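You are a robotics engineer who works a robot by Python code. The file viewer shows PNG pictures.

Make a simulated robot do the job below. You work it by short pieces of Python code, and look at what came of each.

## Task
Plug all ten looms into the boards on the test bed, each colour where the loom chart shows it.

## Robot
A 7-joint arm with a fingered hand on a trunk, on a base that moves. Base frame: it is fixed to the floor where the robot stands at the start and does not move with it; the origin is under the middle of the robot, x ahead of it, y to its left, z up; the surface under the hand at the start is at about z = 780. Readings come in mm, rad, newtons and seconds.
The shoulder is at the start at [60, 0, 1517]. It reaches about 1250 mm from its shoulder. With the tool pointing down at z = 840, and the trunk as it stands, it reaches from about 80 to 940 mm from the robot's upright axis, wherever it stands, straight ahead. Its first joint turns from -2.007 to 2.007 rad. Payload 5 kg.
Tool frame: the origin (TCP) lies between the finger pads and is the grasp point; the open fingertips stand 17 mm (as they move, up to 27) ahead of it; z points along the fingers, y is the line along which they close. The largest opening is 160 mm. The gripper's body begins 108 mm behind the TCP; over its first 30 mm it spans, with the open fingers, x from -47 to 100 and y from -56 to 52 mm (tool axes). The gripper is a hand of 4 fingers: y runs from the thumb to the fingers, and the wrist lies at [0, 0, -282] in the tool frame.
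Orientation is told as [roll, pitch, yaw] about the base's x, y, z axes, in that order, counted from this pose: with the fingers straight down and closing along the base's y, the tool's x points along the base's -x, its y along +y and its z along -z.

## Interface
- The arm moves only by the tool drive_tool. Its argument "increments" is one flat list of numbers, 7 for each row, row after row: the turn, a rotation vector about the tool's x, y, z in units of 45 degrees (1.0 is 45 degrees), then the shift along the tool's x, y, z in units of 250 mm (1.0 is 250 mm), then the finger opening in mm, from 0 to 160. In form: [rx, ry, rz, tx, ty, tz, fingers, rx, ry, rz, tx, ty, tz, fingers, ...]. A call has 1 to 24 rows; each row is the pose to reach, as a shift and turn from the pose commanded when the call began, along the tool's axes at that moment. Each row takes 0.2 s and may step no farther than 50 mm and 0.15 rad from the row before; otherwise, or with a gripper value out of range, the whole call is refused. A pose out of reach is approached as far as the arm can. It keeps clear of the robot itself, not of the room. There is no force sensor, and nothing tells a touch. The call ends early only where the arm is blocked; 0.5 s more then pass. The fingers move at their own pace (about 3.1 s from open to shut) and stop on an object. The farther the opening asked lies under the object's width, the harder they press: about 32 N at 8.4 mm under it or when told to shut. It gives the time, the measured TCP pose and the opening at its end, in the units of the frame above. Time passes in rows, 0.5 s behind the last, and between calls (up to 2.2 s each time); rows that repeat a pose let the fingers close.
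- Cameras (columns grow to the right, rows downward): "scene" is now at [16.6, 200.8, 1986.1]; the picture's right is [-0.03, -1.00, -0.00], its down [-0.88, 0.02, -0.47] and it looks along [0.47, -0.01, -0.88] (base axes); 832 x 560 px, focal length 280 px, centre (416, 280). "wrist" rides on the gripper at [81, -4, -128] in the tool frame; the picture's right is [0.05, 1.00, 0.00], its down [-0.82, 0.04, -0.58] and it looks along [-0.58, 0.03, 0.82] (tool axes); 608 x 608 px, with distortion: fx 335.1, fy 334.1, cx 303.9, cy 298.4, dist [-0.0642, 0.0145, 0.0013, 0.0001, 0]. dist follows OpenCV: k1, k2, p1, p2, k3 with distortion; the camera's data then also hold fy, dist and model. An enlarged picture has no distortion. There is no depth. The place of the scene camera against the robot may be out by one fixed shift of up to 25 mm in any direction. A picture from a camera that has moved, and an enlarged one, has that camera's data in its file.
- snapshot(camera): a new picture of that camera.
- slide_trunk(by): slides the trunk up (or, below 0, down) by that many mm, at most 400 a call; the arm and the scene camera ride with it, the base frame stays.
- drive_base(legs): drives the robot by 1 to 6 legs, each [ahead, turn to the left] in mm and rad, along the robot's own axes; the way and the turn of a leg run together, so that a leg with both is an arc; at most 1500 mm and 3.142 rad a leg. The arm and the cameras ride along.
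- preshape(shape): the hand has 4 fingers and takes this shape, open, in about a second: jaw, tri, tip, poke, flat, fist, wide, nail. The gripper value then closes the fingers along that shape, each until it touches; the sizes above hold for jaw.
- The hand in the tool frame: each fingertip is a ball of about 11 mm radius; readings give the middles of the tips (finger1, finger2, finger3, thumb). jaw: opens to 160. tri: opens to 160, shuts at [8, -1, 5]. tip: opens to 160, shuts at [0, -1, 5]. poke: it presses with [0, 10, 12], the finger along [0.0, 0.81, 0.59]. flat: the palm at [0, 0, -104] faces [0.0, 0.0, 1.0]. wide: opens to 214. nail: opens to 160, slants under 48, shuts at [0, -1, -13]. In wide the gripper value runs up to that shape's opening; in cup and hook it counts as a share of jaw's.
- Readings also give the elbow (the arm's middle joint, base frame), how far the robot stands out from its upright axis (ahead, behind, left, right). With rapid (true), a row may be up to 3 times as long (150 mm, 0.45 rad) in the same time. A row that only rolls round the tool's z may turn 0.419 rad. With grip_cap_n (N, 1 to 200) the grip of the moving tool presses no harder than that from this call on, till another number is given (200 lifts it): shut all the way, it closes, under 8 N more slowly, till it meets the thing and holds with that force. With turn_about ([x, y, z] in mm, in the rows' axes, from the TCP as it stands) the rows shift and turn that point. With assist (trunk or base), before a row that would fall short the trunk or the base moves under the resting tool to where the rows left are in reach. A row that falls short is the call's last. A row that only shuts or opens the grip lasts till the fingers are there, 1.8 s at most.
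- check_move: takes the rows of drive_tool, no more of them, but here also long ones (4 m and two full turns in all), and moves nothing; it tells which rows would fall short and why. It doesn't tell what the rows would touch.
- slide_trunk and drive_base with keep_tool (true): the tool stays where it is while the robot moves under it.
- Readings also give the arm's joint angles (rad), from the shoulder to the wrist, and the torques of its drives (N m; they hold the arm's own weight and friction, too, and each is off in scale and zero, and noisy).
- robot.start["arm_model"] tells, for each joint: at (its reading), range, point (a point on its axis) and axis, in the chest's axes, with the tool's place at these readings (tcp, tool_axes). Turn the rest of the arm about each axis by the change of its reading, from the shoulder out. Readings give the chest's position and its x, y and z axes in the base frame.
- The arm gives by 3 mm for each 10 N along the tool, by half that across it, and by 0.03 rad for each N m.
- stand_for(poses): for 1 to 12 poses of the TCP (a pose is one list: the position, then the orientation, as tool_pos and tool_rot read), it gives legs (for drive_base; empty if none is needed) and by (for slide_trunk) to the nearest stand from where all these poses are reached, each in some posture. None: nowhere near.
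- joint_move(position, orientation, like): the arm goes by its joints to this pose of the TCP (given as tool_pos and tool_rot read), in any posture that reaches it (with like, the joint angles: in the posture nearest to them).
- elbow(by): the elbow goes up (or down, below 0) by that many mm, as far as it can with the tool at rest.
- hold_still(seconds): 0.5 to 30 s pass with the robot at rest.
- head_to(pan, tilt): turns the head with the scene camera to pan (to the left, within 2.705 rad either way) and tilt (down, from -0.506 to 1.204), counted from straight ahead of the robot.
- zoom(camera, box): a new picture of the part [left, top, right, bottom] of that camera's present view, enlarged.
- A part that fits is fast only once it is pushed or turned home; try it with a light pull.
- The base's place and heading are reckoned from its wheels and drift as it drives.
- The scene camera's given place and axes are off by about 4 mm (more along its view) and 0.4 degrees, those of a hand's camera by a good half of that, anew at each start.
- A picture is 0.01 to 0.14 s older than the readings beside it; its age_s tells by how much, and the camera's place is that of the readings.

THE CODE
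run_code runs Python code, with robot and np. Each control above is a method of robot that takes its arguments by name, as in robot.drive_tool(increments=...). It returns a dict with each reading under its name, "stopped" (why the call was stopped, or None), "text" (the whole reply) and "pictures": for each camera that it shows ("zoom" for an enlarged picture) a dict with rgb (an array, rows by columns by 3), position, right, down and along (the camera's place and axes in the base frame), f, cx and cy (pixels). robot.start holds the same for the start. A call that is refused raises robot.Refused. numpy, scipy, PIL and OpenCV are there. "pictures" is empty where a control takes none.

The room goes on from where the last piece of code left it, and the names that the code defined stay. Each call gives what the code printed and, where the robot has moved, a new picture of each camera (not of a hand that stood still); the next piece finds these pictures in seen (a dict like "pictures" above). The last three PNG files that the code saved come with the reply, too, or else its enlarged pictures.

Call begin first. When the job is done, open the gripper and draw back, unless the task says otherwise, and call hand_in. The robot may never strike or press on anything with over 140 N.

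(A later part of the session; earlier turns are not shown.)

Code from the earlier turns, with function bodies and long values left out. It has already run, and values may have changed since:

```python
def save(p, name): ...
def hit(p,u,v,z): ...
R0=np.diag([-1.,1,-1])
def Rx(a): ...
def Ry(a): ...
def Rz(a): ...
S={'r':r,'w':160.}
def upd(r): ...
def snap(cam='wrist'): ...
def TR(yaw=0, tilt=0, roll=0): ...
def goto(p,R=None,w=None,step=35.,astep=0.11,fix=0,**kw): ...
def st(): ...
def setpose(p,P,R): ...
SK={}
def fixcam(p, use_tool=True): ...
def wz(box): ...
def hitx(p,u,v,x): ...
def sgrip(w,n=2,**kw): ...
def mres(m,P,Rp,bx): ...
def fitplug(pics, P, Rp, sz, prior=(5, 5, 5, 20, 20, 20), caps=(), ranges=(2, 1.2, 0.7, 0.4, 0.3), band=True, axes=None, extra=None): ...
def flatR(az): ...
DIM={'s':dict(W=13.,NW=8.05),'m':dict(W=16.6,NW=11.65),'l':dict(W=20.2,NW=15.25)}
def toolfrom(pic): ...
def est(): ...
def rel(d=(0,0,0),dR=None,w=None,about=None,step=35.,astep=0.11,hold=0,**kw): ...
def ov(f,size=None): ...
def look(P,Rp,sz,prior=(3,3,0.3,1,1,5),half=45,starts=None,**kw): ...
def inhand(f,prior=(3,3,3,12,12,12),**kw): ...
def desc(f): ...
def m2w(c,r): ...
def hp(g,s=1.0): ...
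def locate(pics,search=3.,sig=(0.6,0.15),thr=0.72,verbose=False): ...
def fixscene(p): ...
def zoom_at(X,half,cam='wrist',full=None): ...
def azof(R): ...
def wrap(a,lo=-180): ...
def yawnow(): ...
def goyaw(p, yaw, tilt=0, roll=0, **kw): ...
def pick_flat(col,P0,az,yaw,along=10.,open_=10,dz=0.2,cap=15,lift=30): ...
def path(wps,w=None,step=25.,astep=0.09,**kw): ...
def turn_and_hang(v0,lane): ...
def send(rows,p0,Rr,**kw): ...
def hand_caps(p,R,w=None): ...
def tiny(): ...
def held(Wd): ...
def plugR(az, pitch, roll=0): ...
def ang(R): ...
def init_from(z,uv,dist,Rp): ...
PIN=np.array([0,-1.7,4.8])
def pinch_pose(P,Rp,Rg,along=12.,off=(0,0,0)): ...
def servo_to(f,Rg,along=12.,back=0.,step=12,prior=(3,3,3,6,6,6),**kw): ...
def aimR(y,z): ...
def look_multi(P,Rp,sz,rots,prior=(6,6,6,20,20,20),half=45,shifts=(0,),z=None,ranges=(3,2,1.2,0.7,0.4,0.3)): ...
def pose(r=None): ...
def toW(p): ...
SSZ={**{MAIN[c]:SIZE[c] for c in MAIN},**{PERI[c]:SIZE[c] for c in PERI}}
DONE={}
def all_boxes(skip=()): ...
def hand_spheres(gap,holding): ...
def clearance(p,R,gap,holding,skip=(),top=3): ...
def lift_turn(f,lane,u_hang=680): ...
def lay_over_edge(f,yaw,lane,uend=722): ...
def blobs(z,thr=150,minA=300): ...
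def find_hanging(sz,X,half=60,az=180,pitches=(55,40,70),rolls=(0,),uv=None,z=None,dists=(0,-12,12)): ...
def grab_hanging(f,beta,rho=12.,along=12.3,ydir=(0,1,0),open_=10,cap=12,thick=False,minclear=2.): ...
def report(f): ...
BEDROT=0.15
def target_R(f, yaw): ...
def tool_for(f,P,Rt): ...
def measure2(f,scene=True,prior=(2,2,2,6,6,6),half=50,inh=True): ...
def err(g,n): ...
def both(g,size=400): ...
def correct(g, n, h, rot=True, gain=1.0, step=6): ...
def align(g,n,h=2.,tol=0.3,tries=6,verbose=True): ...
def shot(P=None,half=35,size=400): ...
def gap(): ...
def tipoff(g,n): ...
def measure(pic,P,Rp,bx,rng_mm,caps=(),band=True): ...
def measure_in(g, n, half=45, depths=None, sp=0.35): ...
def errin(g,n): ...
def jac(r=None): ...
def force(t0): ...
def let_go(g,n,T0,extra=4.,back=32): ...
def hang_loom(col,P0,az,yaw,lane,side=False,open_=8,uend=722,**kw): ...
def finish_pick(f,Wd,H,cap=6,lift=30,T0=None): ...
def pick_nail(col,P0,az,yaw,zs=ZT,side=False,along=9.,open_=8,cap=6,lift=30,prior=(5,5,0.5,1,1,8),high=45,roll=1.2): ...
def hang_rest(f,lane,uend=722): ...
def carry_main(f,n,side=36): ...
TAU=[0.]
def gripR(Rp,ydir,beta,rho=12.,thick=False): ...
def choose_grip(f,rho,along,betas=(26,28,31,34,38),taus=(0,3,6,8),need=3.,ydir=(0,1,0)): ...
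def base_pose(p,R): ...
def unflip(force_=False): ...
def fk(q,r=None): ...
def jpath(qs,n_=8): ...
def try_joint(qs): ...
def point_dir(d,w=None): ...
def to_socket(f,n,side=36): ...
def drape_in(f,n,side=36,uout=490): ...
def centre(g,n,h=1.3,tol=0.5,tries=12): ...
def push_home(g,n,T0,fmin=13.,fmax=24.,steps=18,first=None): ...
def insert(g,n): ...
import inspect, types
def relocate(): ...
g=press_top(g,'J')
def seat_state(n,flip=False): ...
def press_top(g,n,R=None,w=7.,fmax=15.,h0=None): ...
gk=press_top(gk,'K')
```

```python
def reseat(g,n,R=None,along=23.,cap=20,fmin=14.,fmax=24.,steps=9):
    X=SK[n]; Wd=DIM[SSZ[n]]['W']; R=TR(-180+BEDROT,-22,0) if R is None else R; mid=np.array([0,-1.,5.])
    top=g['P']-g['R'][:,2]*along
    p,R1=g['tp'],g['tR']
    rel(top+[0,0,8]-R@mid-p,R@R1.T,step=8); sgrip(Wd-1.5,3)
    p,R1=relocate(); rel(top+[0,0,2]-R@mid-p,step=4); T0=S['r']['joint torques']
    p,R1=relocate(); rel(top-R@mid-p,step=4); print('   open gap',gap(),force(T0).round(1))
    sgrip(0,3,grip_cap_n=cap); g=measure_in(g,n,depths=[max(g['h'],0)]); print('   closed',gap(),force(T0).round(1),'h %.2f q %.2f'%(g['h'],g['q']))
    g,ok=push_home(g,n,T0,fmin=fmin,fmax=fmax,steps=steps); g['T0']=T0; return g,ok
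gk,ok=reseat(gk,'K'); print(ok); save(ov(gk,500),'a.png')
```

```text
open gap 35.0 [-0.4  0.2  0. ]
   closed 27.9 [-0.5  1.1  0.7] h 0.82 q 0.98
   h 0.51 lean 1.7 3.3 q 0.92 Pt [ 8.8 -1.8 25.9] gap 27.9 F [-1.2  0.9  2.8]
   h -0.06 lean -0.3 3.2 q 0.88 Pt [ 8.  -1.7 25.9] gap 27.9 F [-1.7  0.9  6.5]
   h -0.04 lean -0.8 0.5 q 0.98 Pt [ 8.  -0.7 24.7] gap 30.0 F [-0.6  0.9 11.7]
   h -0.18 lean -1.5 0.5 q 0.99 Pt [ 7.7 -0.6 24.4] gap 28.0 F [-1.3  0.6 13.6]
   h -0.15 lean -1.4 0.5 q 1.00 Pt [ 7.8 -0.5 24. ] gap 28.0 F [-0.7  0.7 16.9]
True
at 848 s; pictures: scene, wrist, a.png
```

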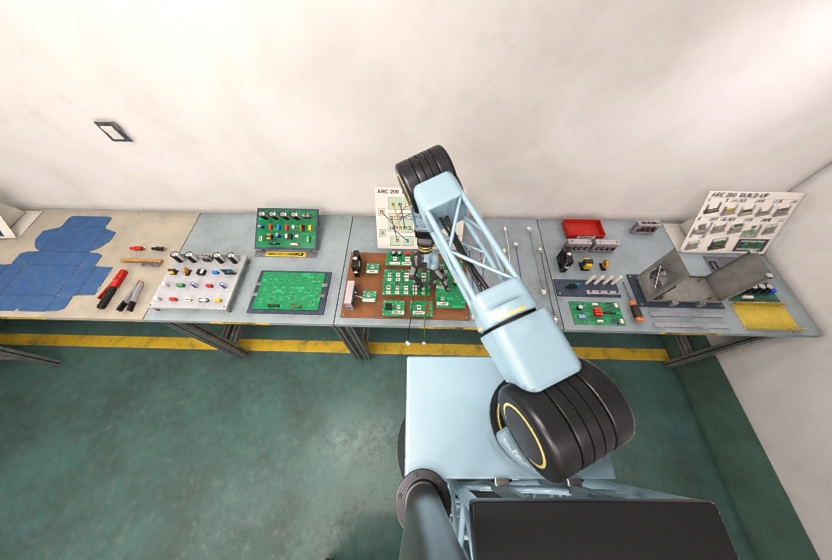

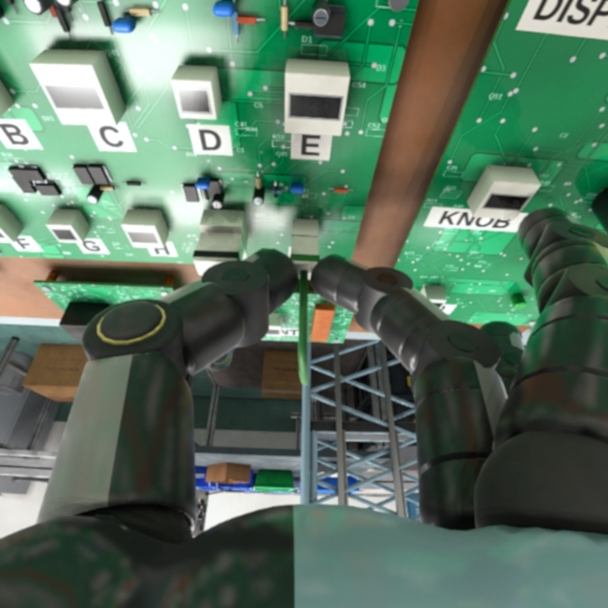

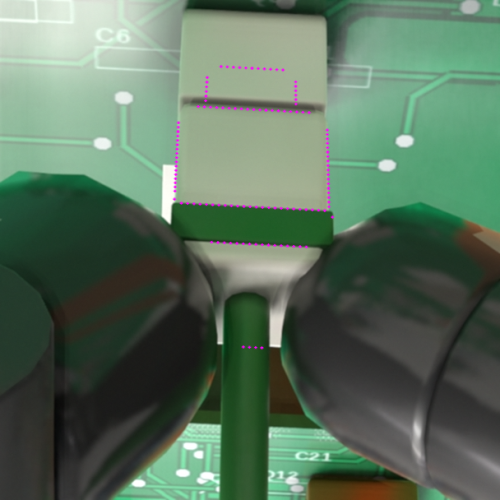

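```python
def let_go_top(g,n,back=26):
    T0=g['T0']
    for k in range(4):
        F=force(T0)
        if F[2]<7: break
        rel([0.15*F[0],0.15*F[1],min(4,0.28*(F[2]-3))],step=4)
    sgrip(DIM[SSZ[n]]['W']-1.,4); rel([0,0,5],step=4); R=pose()[1]; rel(-R[:,2]*back*0.6+[0,0,back*0.2],step=8); sgrip(DIM[SSZ[n]]['W']+8,2)
    g=seat_state(n); DONE[n]=g['h']; return g
gk=let_go_top(gk,'K'); gj=seat_state('J')
save(np.hstack([ov(gj,400),ov(gk,400)]),'a.png')
sgrip(45,2); rel([70,0,110]); goto([700,200,1080],TR(-180,0)); st()
```

```text
K h -0.23 lean 0.1 -0.1 q 0.99
   J h -0.16 lean -0.2 -0.3 q 0.99
t 859.4 p [ 700.2  200.6 1079.8] z [-0.004 -0.004 -1.   ] y [-0.002 -1.     0.004] w 44.3 q [-0.171, 0.897, -0.291, 1.817, 0.476, 0.501, 1.157] trunk 167.0
at 859 s; pictures: scene, wrist, a.png
```

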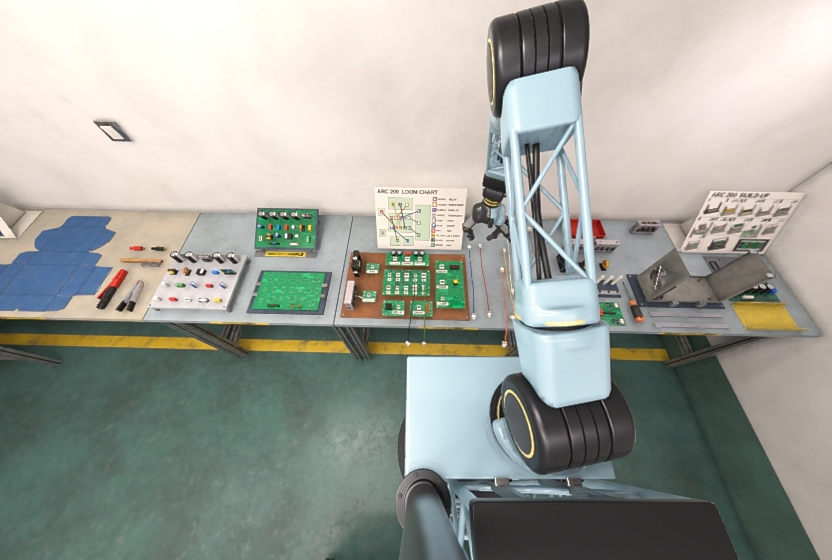

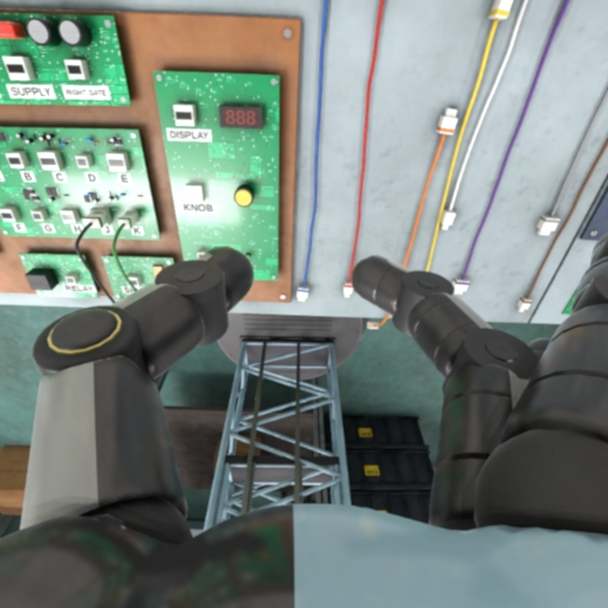

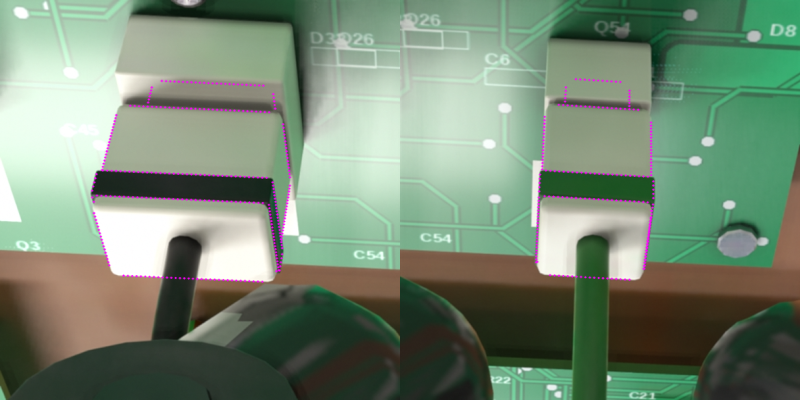

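```python
goto([720,80,1080],TR(-90,0)); upd(robot.elbow(by=300)); goto([800,15,960],TR(0,0)); upd(robot.preshape(shape='nail')); S['w']=26
goto([835,15,880],TR(0,0)); st()
z=zoom_at([850,15,788],70); save(z,'a.png'); print(hit(z,304,304,788))
```

```text
t 870.8 p [835.6  14.8 880.9] z [-0.002  0.005 -1.   ] y [-0.003  1.     0.005] w 100.5 q [0.487, 1.456, 0.4, 1.08, -0.623, 0.717, -1.491] trunk 167.0
[847.997  14.502 788.   ]
at 871 s; pictures: scene, wrist, a.png
```

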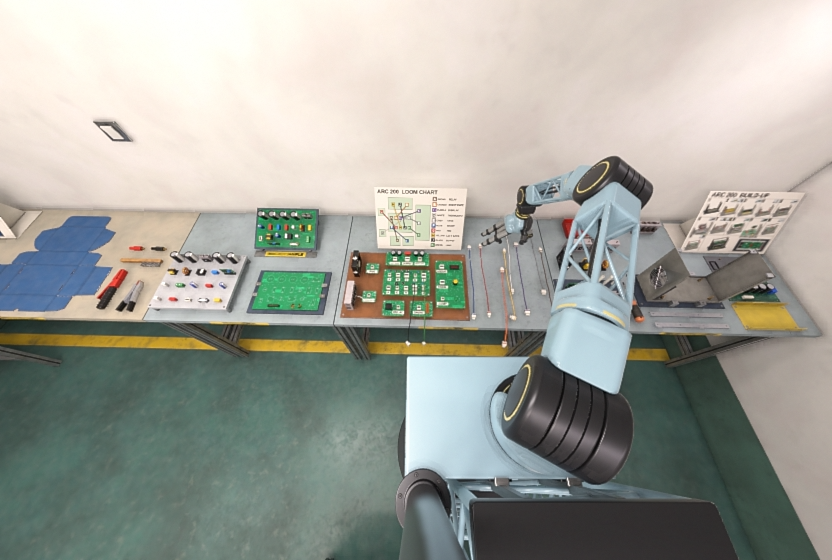

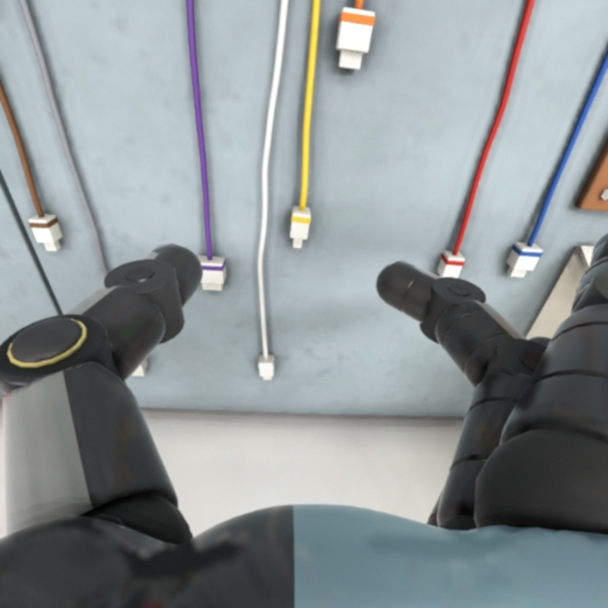

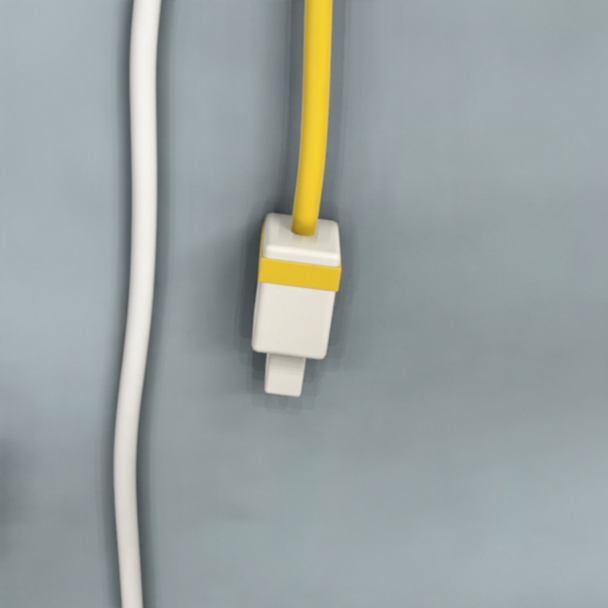

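```python
X=hit(z,292,345,788.6); print(X, hit(z,135,300,782), hit(z,128,380,782))
f=look(np.array([X[0]+2,X[1],788.6]),flatR(-4)@Rz(90),'m',prior=(5,5,0.5,1,1,8)); print(f['P'].round(1),azof(f['R']),f['q'])
save(ov(f,500),'a.png')
```

```text
[855.085  12.881 788.6  ] [851.378 -13.747 782.   ] [866.227 -15.176 782.   ]
[853.9  12.3 787.9] -4.366763496350413 0.9285714285714286
at 872 s; pictures: a.png
```

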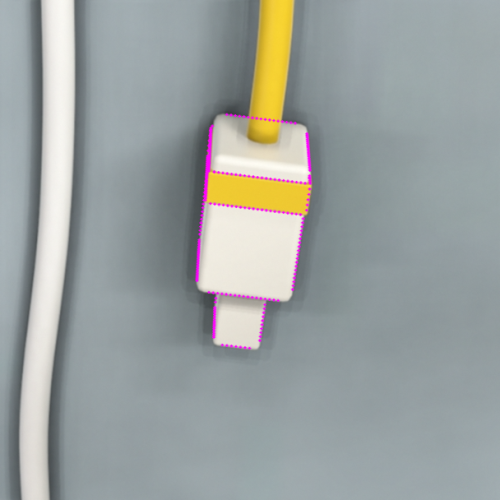

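```python
f=pick_nail('yellow',[853.9,12.3],-4.4,-4.4,side=True,open_=6.5); save(ov(f,400),'a.png'); st()
```

```text
found [854.6  13.  789.4] -4.5 0.98
 at grip Pt [-8.6  -2.54 -8.46] nose_t [-1.     0.002 -0.021] wid_t [-0.021 -0.037  0.999] q 0.99 [0.6 0.7 7. ]
Traceback (most recent call last):
  File "code101", line 1, in <module>
    f=pick_nail('yellow',[853.9,12.3],-4.4,-4.4,side=True,open_=6.5); save(ov(f,400),'a.png'); st()
  File "code76", line 27, in pick_nail
    return finish_pick(f,Wd,H,cap,lift,T0)
  File "code76", line 10, in finish_pick
    if f['Pt'][2]>-1.85-H/2+1.4: save(ov(f),'a.png'); raise RuntimeError('too shallow')
                                                      ^^^^^^^^^^^^^^^^^^^^^^^^^^^^^^^^^
RuntimeError: too shallow
at 878 s; pictures: scene, wrist, a.png
```

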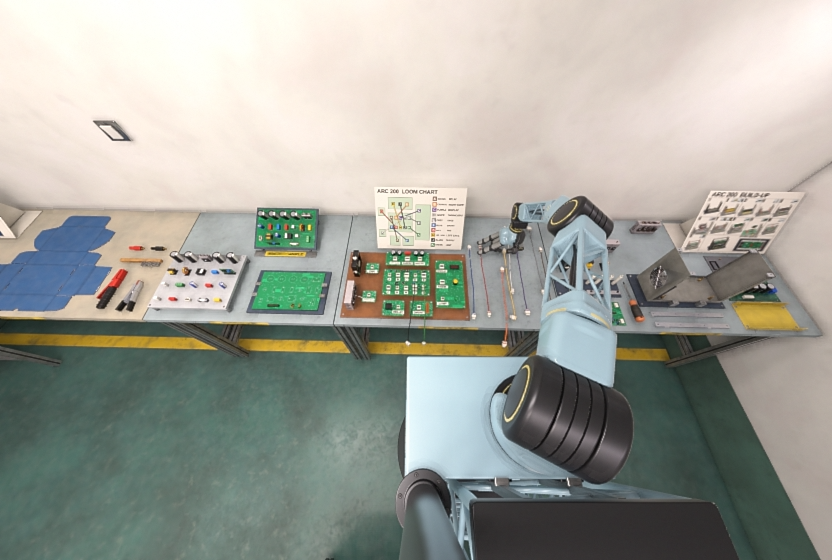

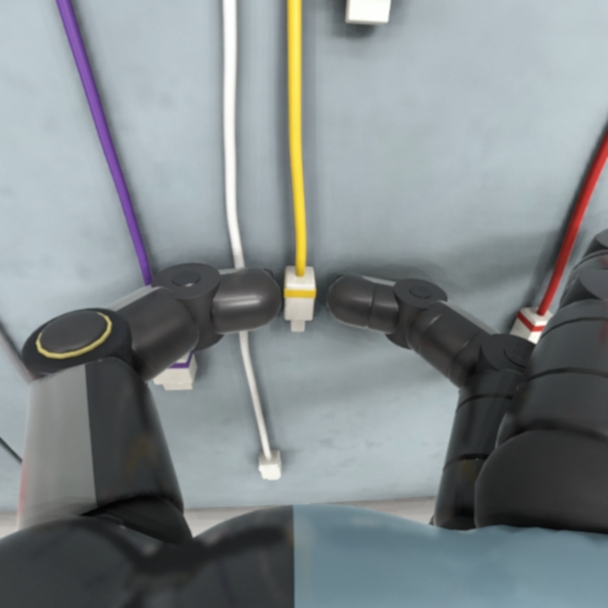

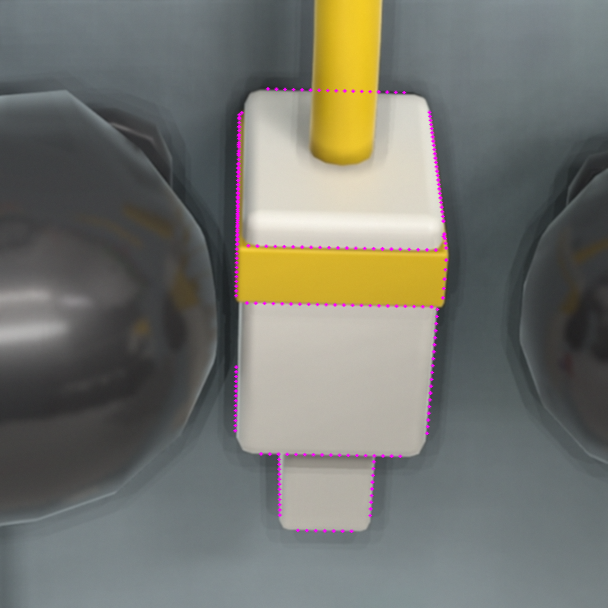

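```python
rel([0,-0.8,1.2],step=3)
f=look(f['P'],f['R'],'m',prior=(3,3,0.8,1,1,4)); print(desc(f))
sgrip(0,3,grip_cap_n=6); rel([0,0,30],step=10)
f['Pt'][1]=-1.6; f=inhand(f); f['Wd']=12.; print(gap(),desc(f)); save(ov(f,400),'a.png')
```

```text
Pt [-9.39 -2.26 -8.78] nose_t [-1.    -0.    -0.027] wid_t [-0.027 -0.025  0.999] q 0.99
30.4 Pt [-9.75 -1.32 -8.43] nose_t [-1.     0.007 -0.025] wid_t [-0.025 -0.037  0.999] q 0.99
at 883 s; pictures: scene, wrist, a.png
```

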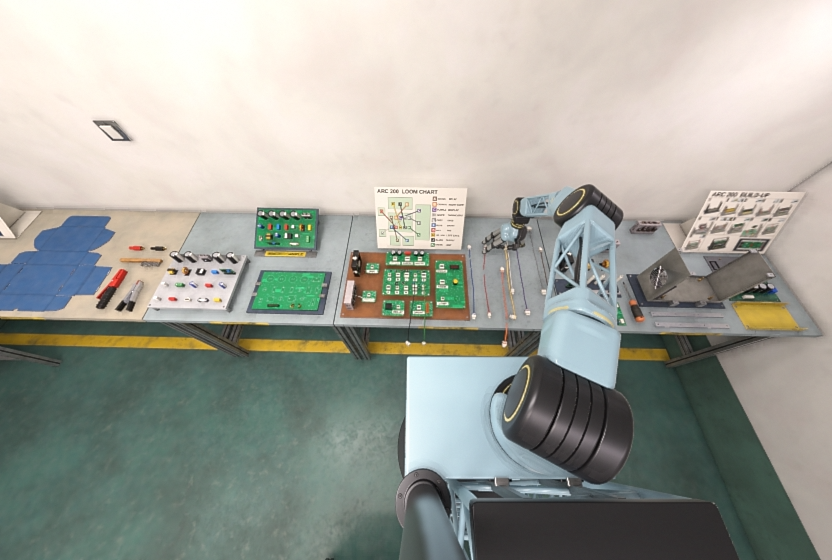

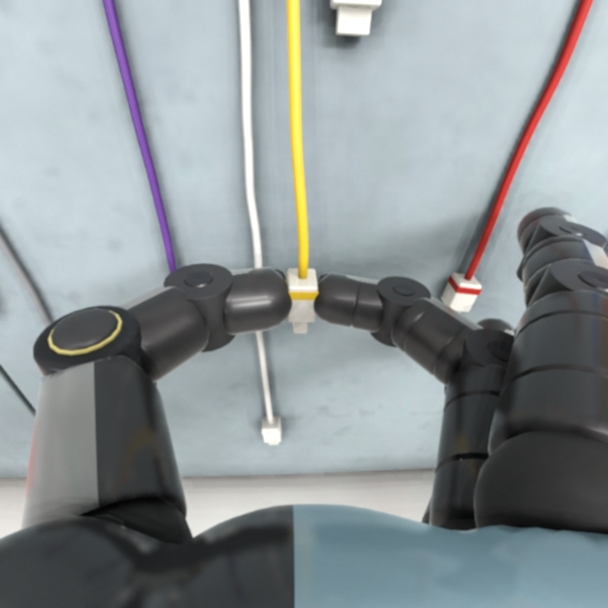

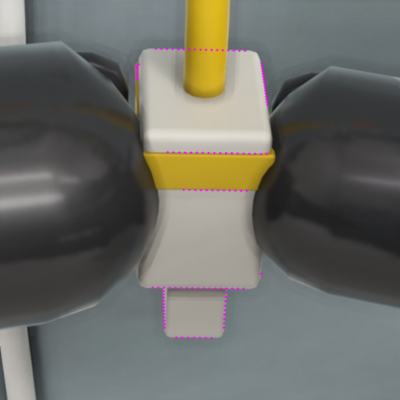

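```python
path([([815,14,950],TR(0)),([700,16,1110],None),([680,16,1205],None)],step=20); held(12)
goto([650,104,1205],TR(0),astep=0.1); held(12)
f=inhand(f); f['Wd']=12.; print(desc(f))
upd(robot.hold_still(seconds=1.5))
z=zoom_at([560,104,900],110,'scene'); save(z,'a.png'); st()
```

```text
Pt [-9.98 -1.33 -8.72] nose_t [-0.999  0.013 -0.05 ] wid_t [-0.051 -0.039  0.998] q 0.96
t 891.2 p [ 650.2  104.6 1202.3] z [ 0.     0.001 -1.   ] y [0.    1.    0.001] w 7.6 q [0.623, 0.688, 0.52, 1.953, -0.55, 0.644, -1.297] trunk 167.0
at 892 s; pictures: scene, wrist, a.png
```

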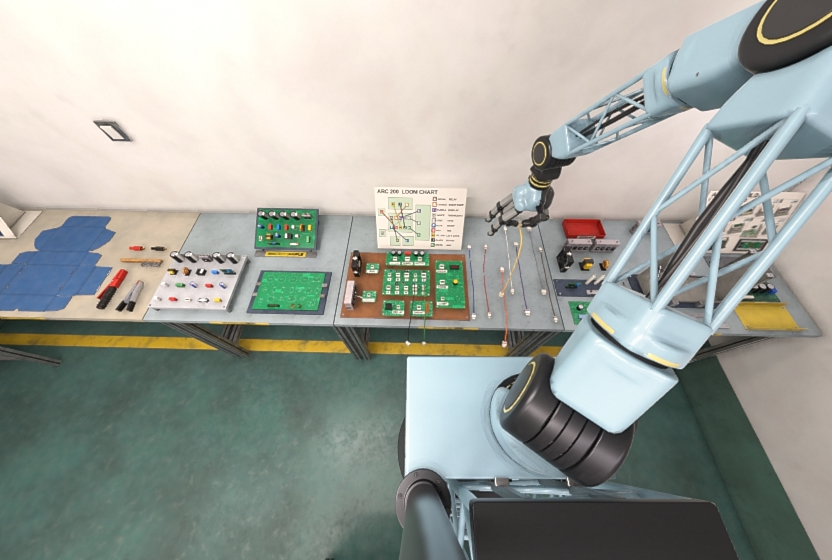

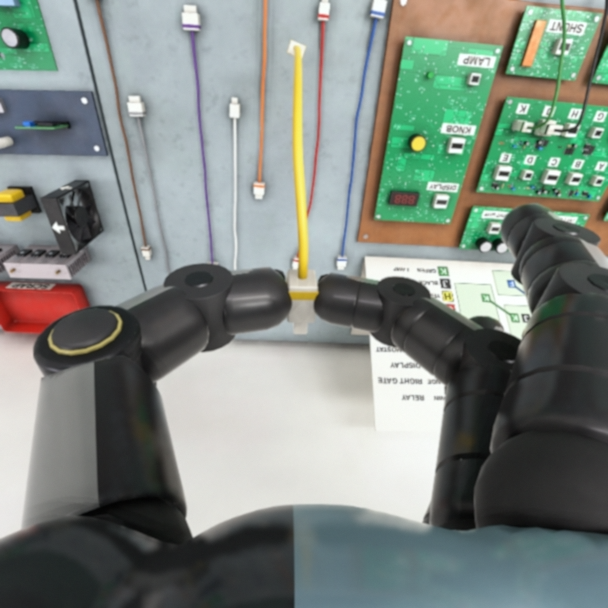

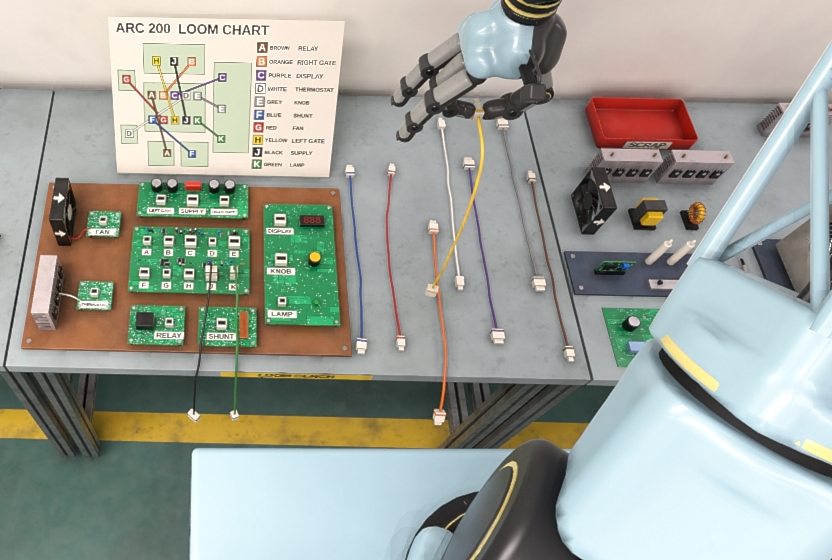

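```python
lane=100
lay_over_edge(f,0,lane,722)
upd(robot.preshape(shape='tip'))
goyaw([430,lane,900],0,w=32); goto([385,lane,800],TR(0,0),w=32); st()
z=zoom_at([385,lane,718],75); save(z,'a.png')
```

```text
t 914.8 p [381.5 100.9 799. ] z [-0.002 -0.002 -1.   ] y [-0.002  1.    -0.002] w 33.4 q [0.023, 1.422, -0.269, 2.178, -0.555, -0.52, -1.119] trunk 167.0
at 915 s; pictures: scene, wrist, a.png
```

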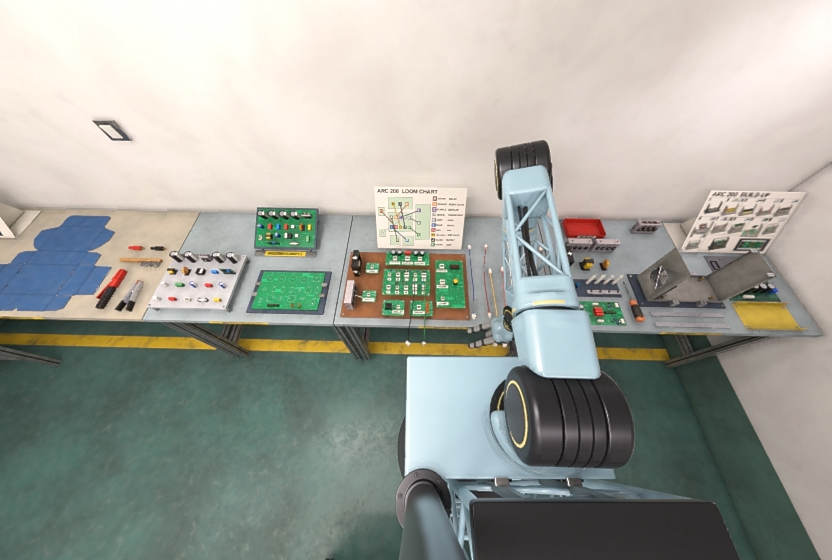

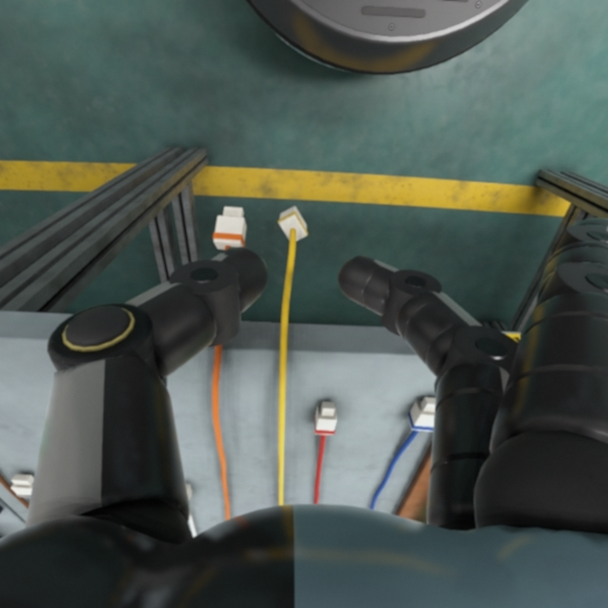

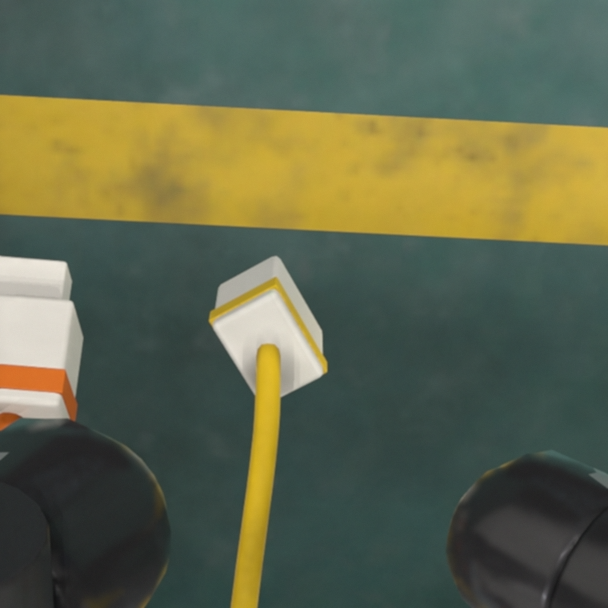

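```python
f=find_hanging('m',[388,95,700],z=z,uv=(268,325),pitches=(88,78),rolls=(58,-58),dists=(0,15,-15)); print(f['R'].round(2))
upd(robot.hold_still(seconds=2))
f=look(f['P'],f['R'],'m',prior=(4,4,4,8,8,12)); print(f['P'].round(1),f['R'].round(2),f['q'])
save(ov(f,500),'a.png'); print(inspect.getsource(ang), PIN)
```

```text
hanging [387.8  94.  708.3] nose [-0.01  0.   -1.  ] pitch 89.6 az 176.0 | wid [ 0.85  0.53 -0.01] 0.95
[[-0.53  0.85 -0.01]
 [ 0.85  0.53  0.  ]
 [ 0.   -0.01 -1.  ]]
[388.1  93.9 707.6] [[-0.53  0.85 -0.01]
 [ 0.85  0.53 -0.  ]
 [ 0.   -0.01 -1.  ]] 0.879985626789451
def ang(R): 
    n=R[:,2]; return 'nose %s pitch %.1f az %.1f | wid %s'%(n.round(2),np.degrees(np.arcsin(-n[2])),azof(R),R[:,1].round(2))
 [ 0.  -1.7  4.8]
at 917 s; pictures: scene, wrist, a.png
```

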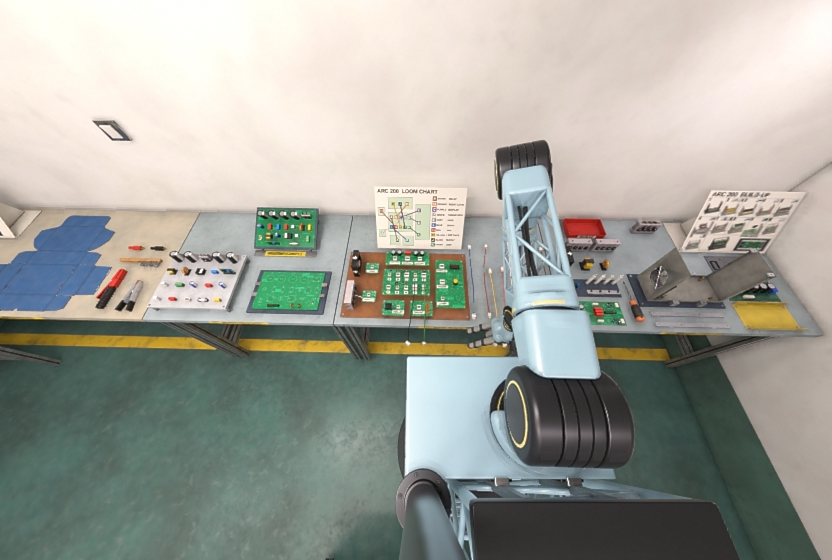

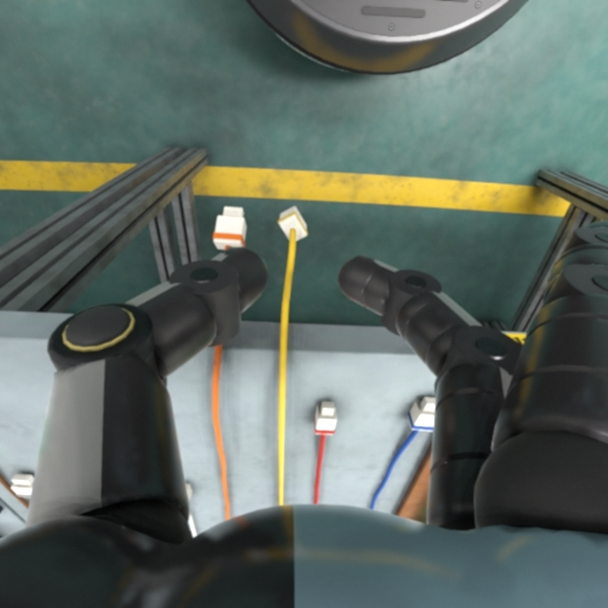

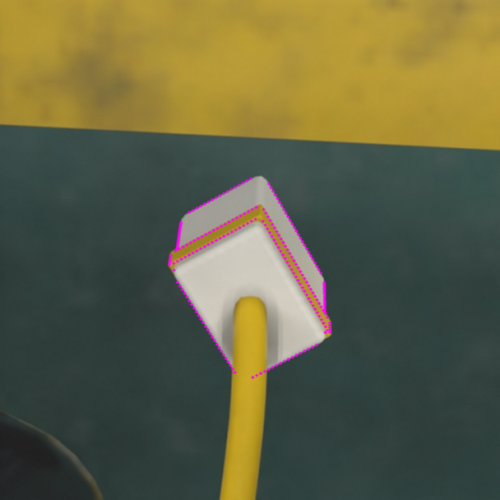

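```python
w_=fixcam(snap()); E=hit(w_,217,350,782); print(E)
fy=f
goto([424,E[1]+1.5,830],TR(0,0,8),w=16); sgrip(16,2)
goto([424,E[1]+1.5,800],TR(0,0,8),fix=1,step=12); st()
z=zoom_at([424,E[1],776],90); save(z,'a.png'); print(hit(z,304,304,776))
```

```text
[442.997  52.22  782.   ]
t 920.6 p [423.8  53.8 801.5] z [ 0.006  0.145 -0.989] y [0.002 0.989 0.145] w 15.2 q [0.312, 1.37, -0.199, 2.039, -1.014, -0.4, -0.93] trunk 167.0
[422.23   52.091 776.   ]
at 921 s; pictures: scene, wrist, a.png
```

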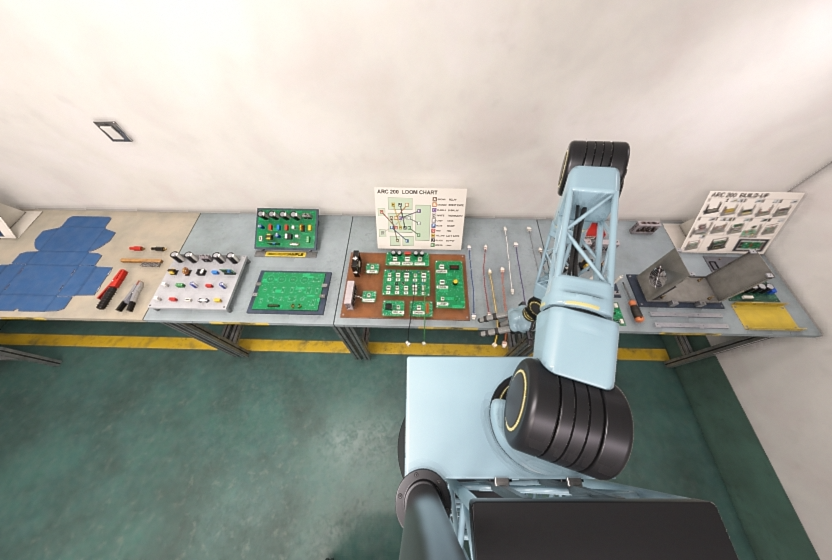

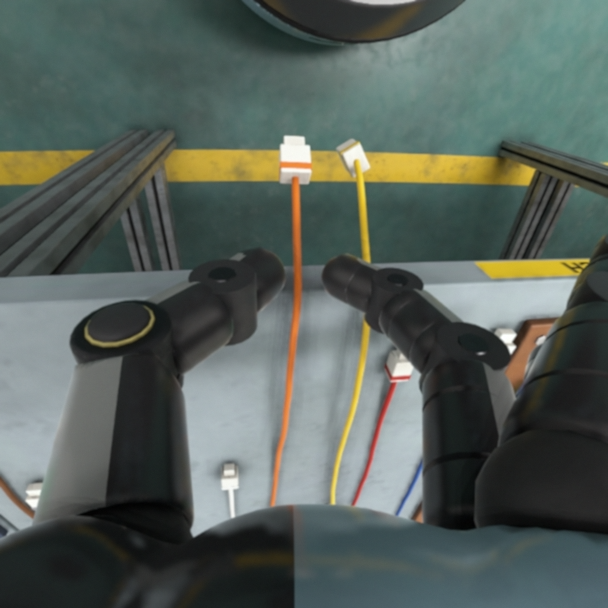

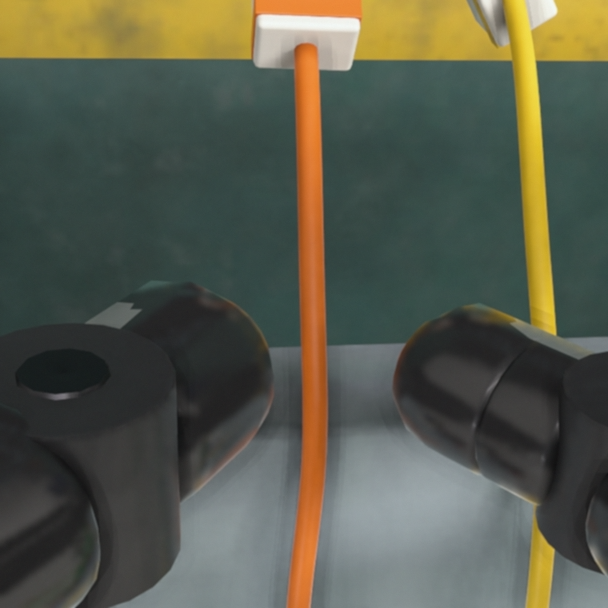

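```python
T0=S['r']['joint torques']
rel([2,-4,-27],step=8); print(force(T0).round(1))
rel([0,-56,0],step=7); print(force(T0).round(1)); z=zoom_at(pose()[0],120); save(z,'a.png')
rel([0,5,0],step=5); rel([0,0,45],step=10); st()
```

```text
[ 0.4 -0.1 -1.8]
[-0.9  0.4 -1.8]
t 927.2 p [427.   -1.7 820.6] z [ 0.008  0.146 -0.989] y [0.005 0.989 0.146] w 15.2 q [0.443, 1.319, -0.183, 2.007, -1.22, -0.332, -0.846] trunk 167.0
at 927 s; pictures: scene, wrist, a.png
```

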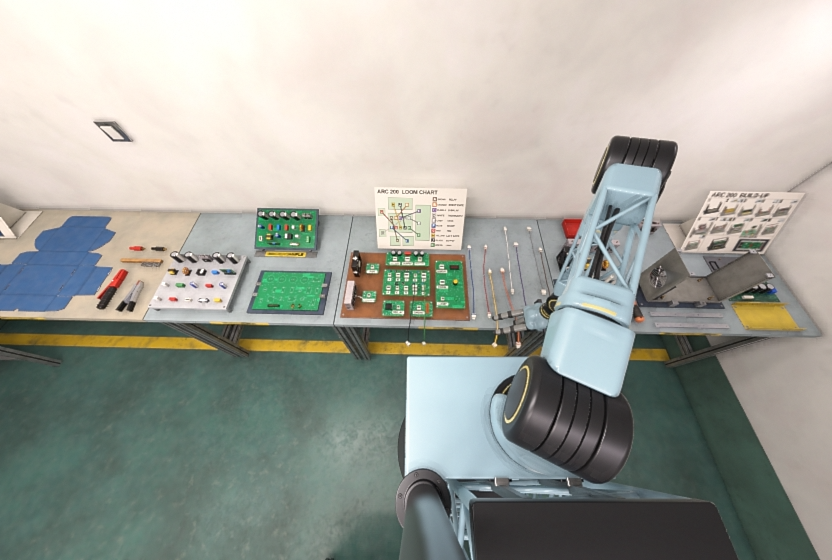

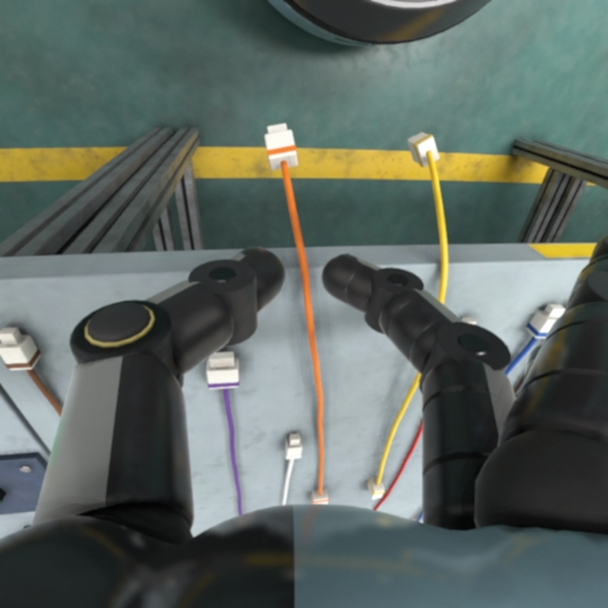

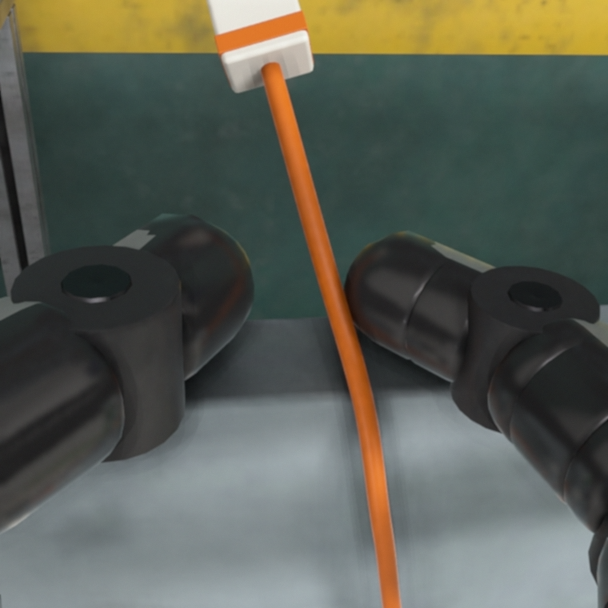

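```python
goto([400,60,830],TR(10,-5),w=24); goto([380,92,785],TR(28,-12),w=24); st()
f=look_multi(fy['P'],fy['R'],'m',[np.eye(3),Rz(12),Rz(-12)],prior=(6,6,6,8,8,20)); print(f['P'].round(1),ang(f['R']),f['q'])
TAU[0]=0
for beta in (14,18,22):
  for rho in (6,10):
    Rg=gripR(f['R'],(-0.5,0.85,0),beta,rho,True); p=pinch_pose(f['P'],f['R'],Rg,13.3)
    ff_=dict(Pt=Rg.T@(f['P']-p),Rt=Rg.T@f['R']); Rt,Rp=target_R(ff_,-90)
    print(beta,rho,clearance(p,Rg,44,False,top=1),clearance(tool_for(ff_,SK['H']-[0,0,0.3],Rt),Rt,29,True,skip=('sH',),top=3),Rt[:,1].round(2),Rt[:,2].round(2))
save(ov(f,500),'a.png')
```

```text
t 929.7 p [379.6  90.5 785.2] z [ 0.183  0.1   -0.978] y [-0.474  0.88   0.001] w 22.7 q [0.035, 1.524, -0.36, 2.208, -0.607, -0.888, -1.597] trunk 167.0
[386.3  93.3 710.5] nose [ 0. -0. -1.] pitch 89.8 az -81.8 | wid [ 0.85  0.53 -0.  ] 0.9478697103256497
14 6 [(20.0, 'bench', 'thumb2')] [(6.1, 'parts2', 'finger'), (7.6, 'parts1', 'outer+30'), (12.0, 'main', 'thumb')] [0.99 0.   0.1 ] [ 0.1  -0.24 -0.96]
14 10 [(18.3, 'bench', 'thumb2')] [(7.1, 'parts2', 'finger'), (11.0, 'main', 'thumb'), (14.3, 'parts1', 'outer+30')] [0.98 0.   0.17] [ 0.17 -0.24 -0.96]
18 6 [(23.3, 'bench', 'thumb2')] [(5.6, 'parts1', 'outer+30'), (6.1, 'parts2', 'finger'), (12.0, 'main', 'thumb')] [0.99 0.   0.1 ] [ 0.1  -0.31 -0.95]
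18 10 [(21.6, 'bench', 'thumb2')] [(7.2, 'parts2', 'finger'), (11.0, 'main', 'thumb'), (12.3, 'parts1', 'outer+30')] [0.98 0.   0.17] [ 0.17 -0.31 -0.94]
22 6 [(26.5, 'bench', 'thumb2')] [(3.6, 'parts1', 'outer+30'), (6.1, 'parts2', 'finger'), (12.0, 'main', 'thumb')] [0.99 0.   0.1 ] [ 0.1  -0.37 -0.92]
22 10 [(24.8, 'bench', 'thumb2')] [(7.2, 'parts2', 'finger'), (10.4, 'parts1', 'outer+30'), (11.0, 'main', 'thumb')] [0.98 0.   0.17] [ 0.16 -0.37 -0.91]
at 930 s; pictures: scene, wrist, a.png
```

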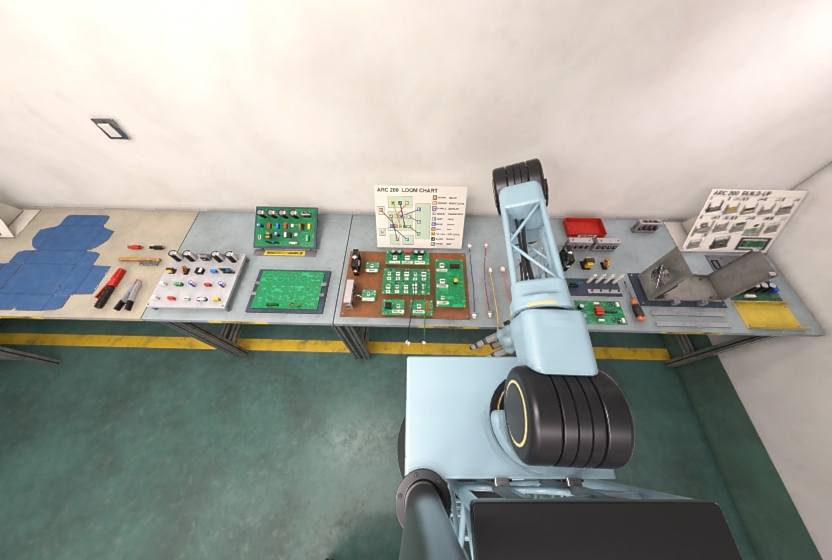

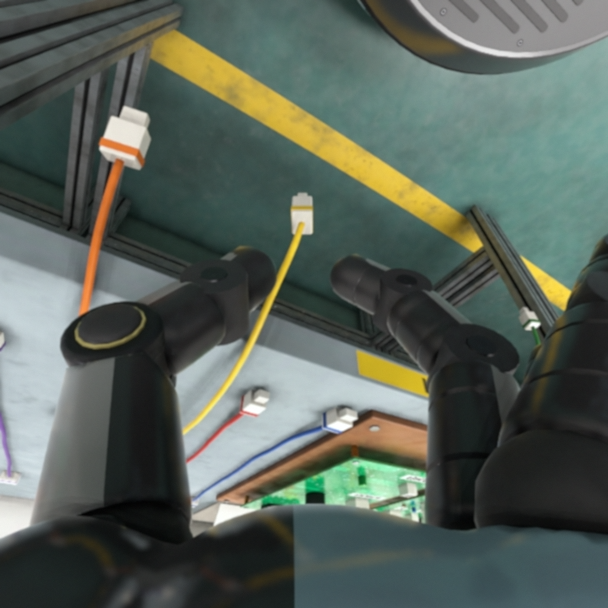

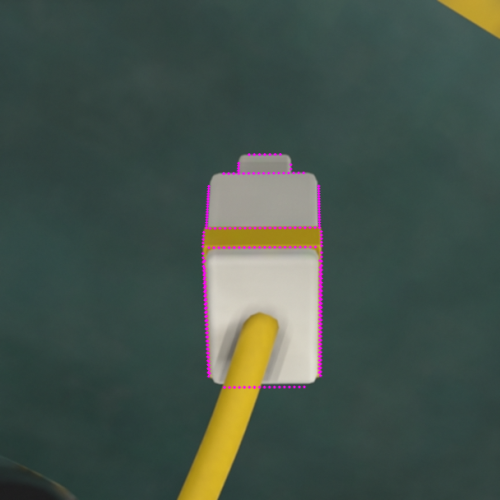

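```python
f=grab_hanging(f,16,rho=13,along=12.5,ydir=(-0.5,0.85,0),open_=11,cap=35,thick=True); st(); save(ov(f,500),'a.png')
```

```text
clear [(18.7, 'bench', 'thumb2'), (37.8, 'beam', 'thumb2')]
 before Pt [ 2.7  -4.34 17.83] nose_t [ 0.271 -0.222  0.937] wid_t [-0.961  0.001  0.278] q 0.87
 in hand Pt [ 1.37 -3.93 15.84] nose_t [ 0.262 -0.223  0.939] wid_t [-0.962 -0.141  0.235] q 0.62 | finger in plug [ 14.3  -3.5 -13.6] thumb [-10.3  -0.4  -9.9]
t 935.2 p [386.8  93.4 724.3] z [ 0.124  0.327 -0.937] y [-0.514  0.829  0.221] w 7.7 q [0.229, 1.606, -0.323, 1.979, -1.014, -0.826, -1.422] trunk 175.0
at 935 s; pictures: scene, wrist, a.png
```

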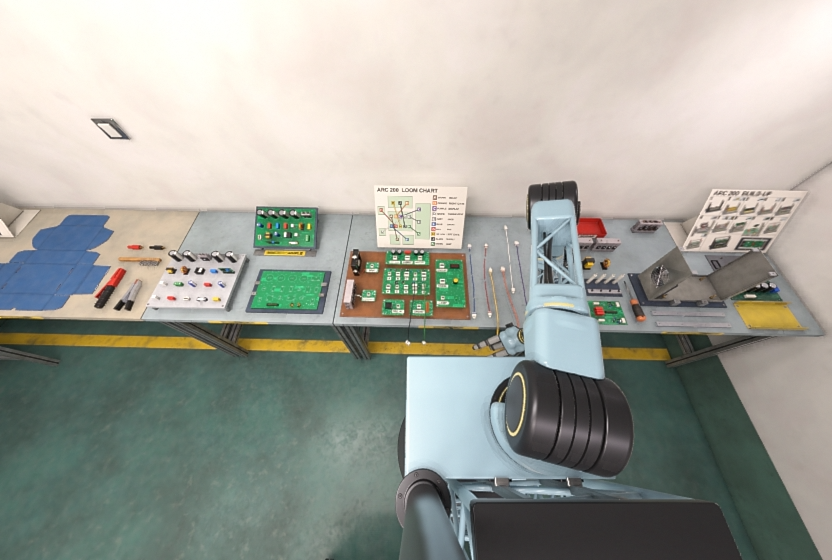

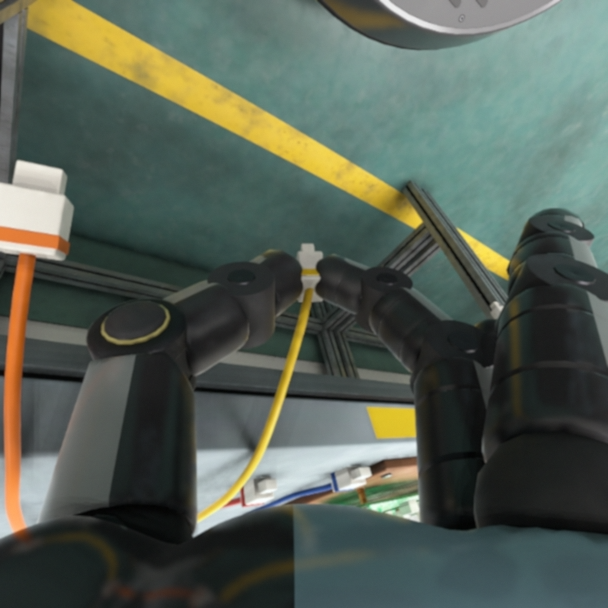

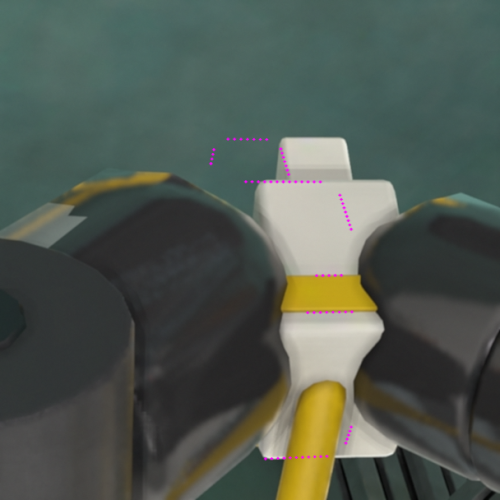

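```python
def refit(f,rolls=(0,3,6,10),betas=(0,),prior=(2,2,2,8,8,8),thick=False):
    # the held plug anew, trying several rolls about the pinch
    p,R=est(); ft=np.array(S['r']['fingertips']); mid=np.array([0,0.5*(ft[1,1]+ft[3,1])+0.5,4.8]); a=f['Rt'][:,2]; b0=np.degrees(np.arctan2(a[0],a[2]))
    al=float(np.clip((f['Pt']-mid)@a,9,16)); z=zoom_at(p+R@(mid+a*6),45); p,R=toolfrom(z); caps=hand_caps(p,R); best=None
    for db in betas:
        for ro in rolls:
            Rt=Rx(ro)@Ry(b0+db)@(Rz(90) if thick else np.eye(3)); Pt=mid+Rt[:,2]*al
            g=fitplug([z],p+R@Pt,R@Rt,f['sz'],prior=prior,caps=caps,ranges=(2,1.2,0.7,0.4,0.3))
            if best is None or g['q']>best['q']: best=g
        if best['q']>0.92: break
    g=best; g.update(pic=z,tp=p,tR=R,caps=caps,sz=f['sz'],Wd=f.get('Wd'),Pt=R.T@(g['P']-p),Rt=R.T@g['R']); return g
f=refit(f,thick=True); report(f); print(gap()); save(ov(f,500),'a.png')
Rt,Rp=target_R(f,-90); print(clearance(tool_for(f,SK['H']-[0,0,0.3],Rt),Rt,gap(),True,skip=('sH',),top=4),Rt[:,1].round(2),Rt[:,2].round(2)); print(S['r']['fingertips'])
```

```text
in hand Pt [ 2.01  1.57 15.44] nose_t [ 0.259 -0.1    0.961] wid_t [-0.966 -0.026  0.258] q 0.94 | finger in plug [ 10.8  -0.8 -11. ] thumb [-14.3  -0.7 -10.3]
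25.0
[(3.8, 'parts1', 'outer+30'), (4.3, 'parts2', 'finger'), (8.2, 'sB', 'outer+30'), (9.4, 'main', 'thumb')] [0.99 0.03 0.1 ] [ 0.1  -0.26 -0.96]
[[29.8, 105.1, -0.3], [0.1, 13.4, 5.0], [-30.5, 104.8, -0.3], [0.3, -11.6, 2.3]]
at 935 s; pictures: a.png
```

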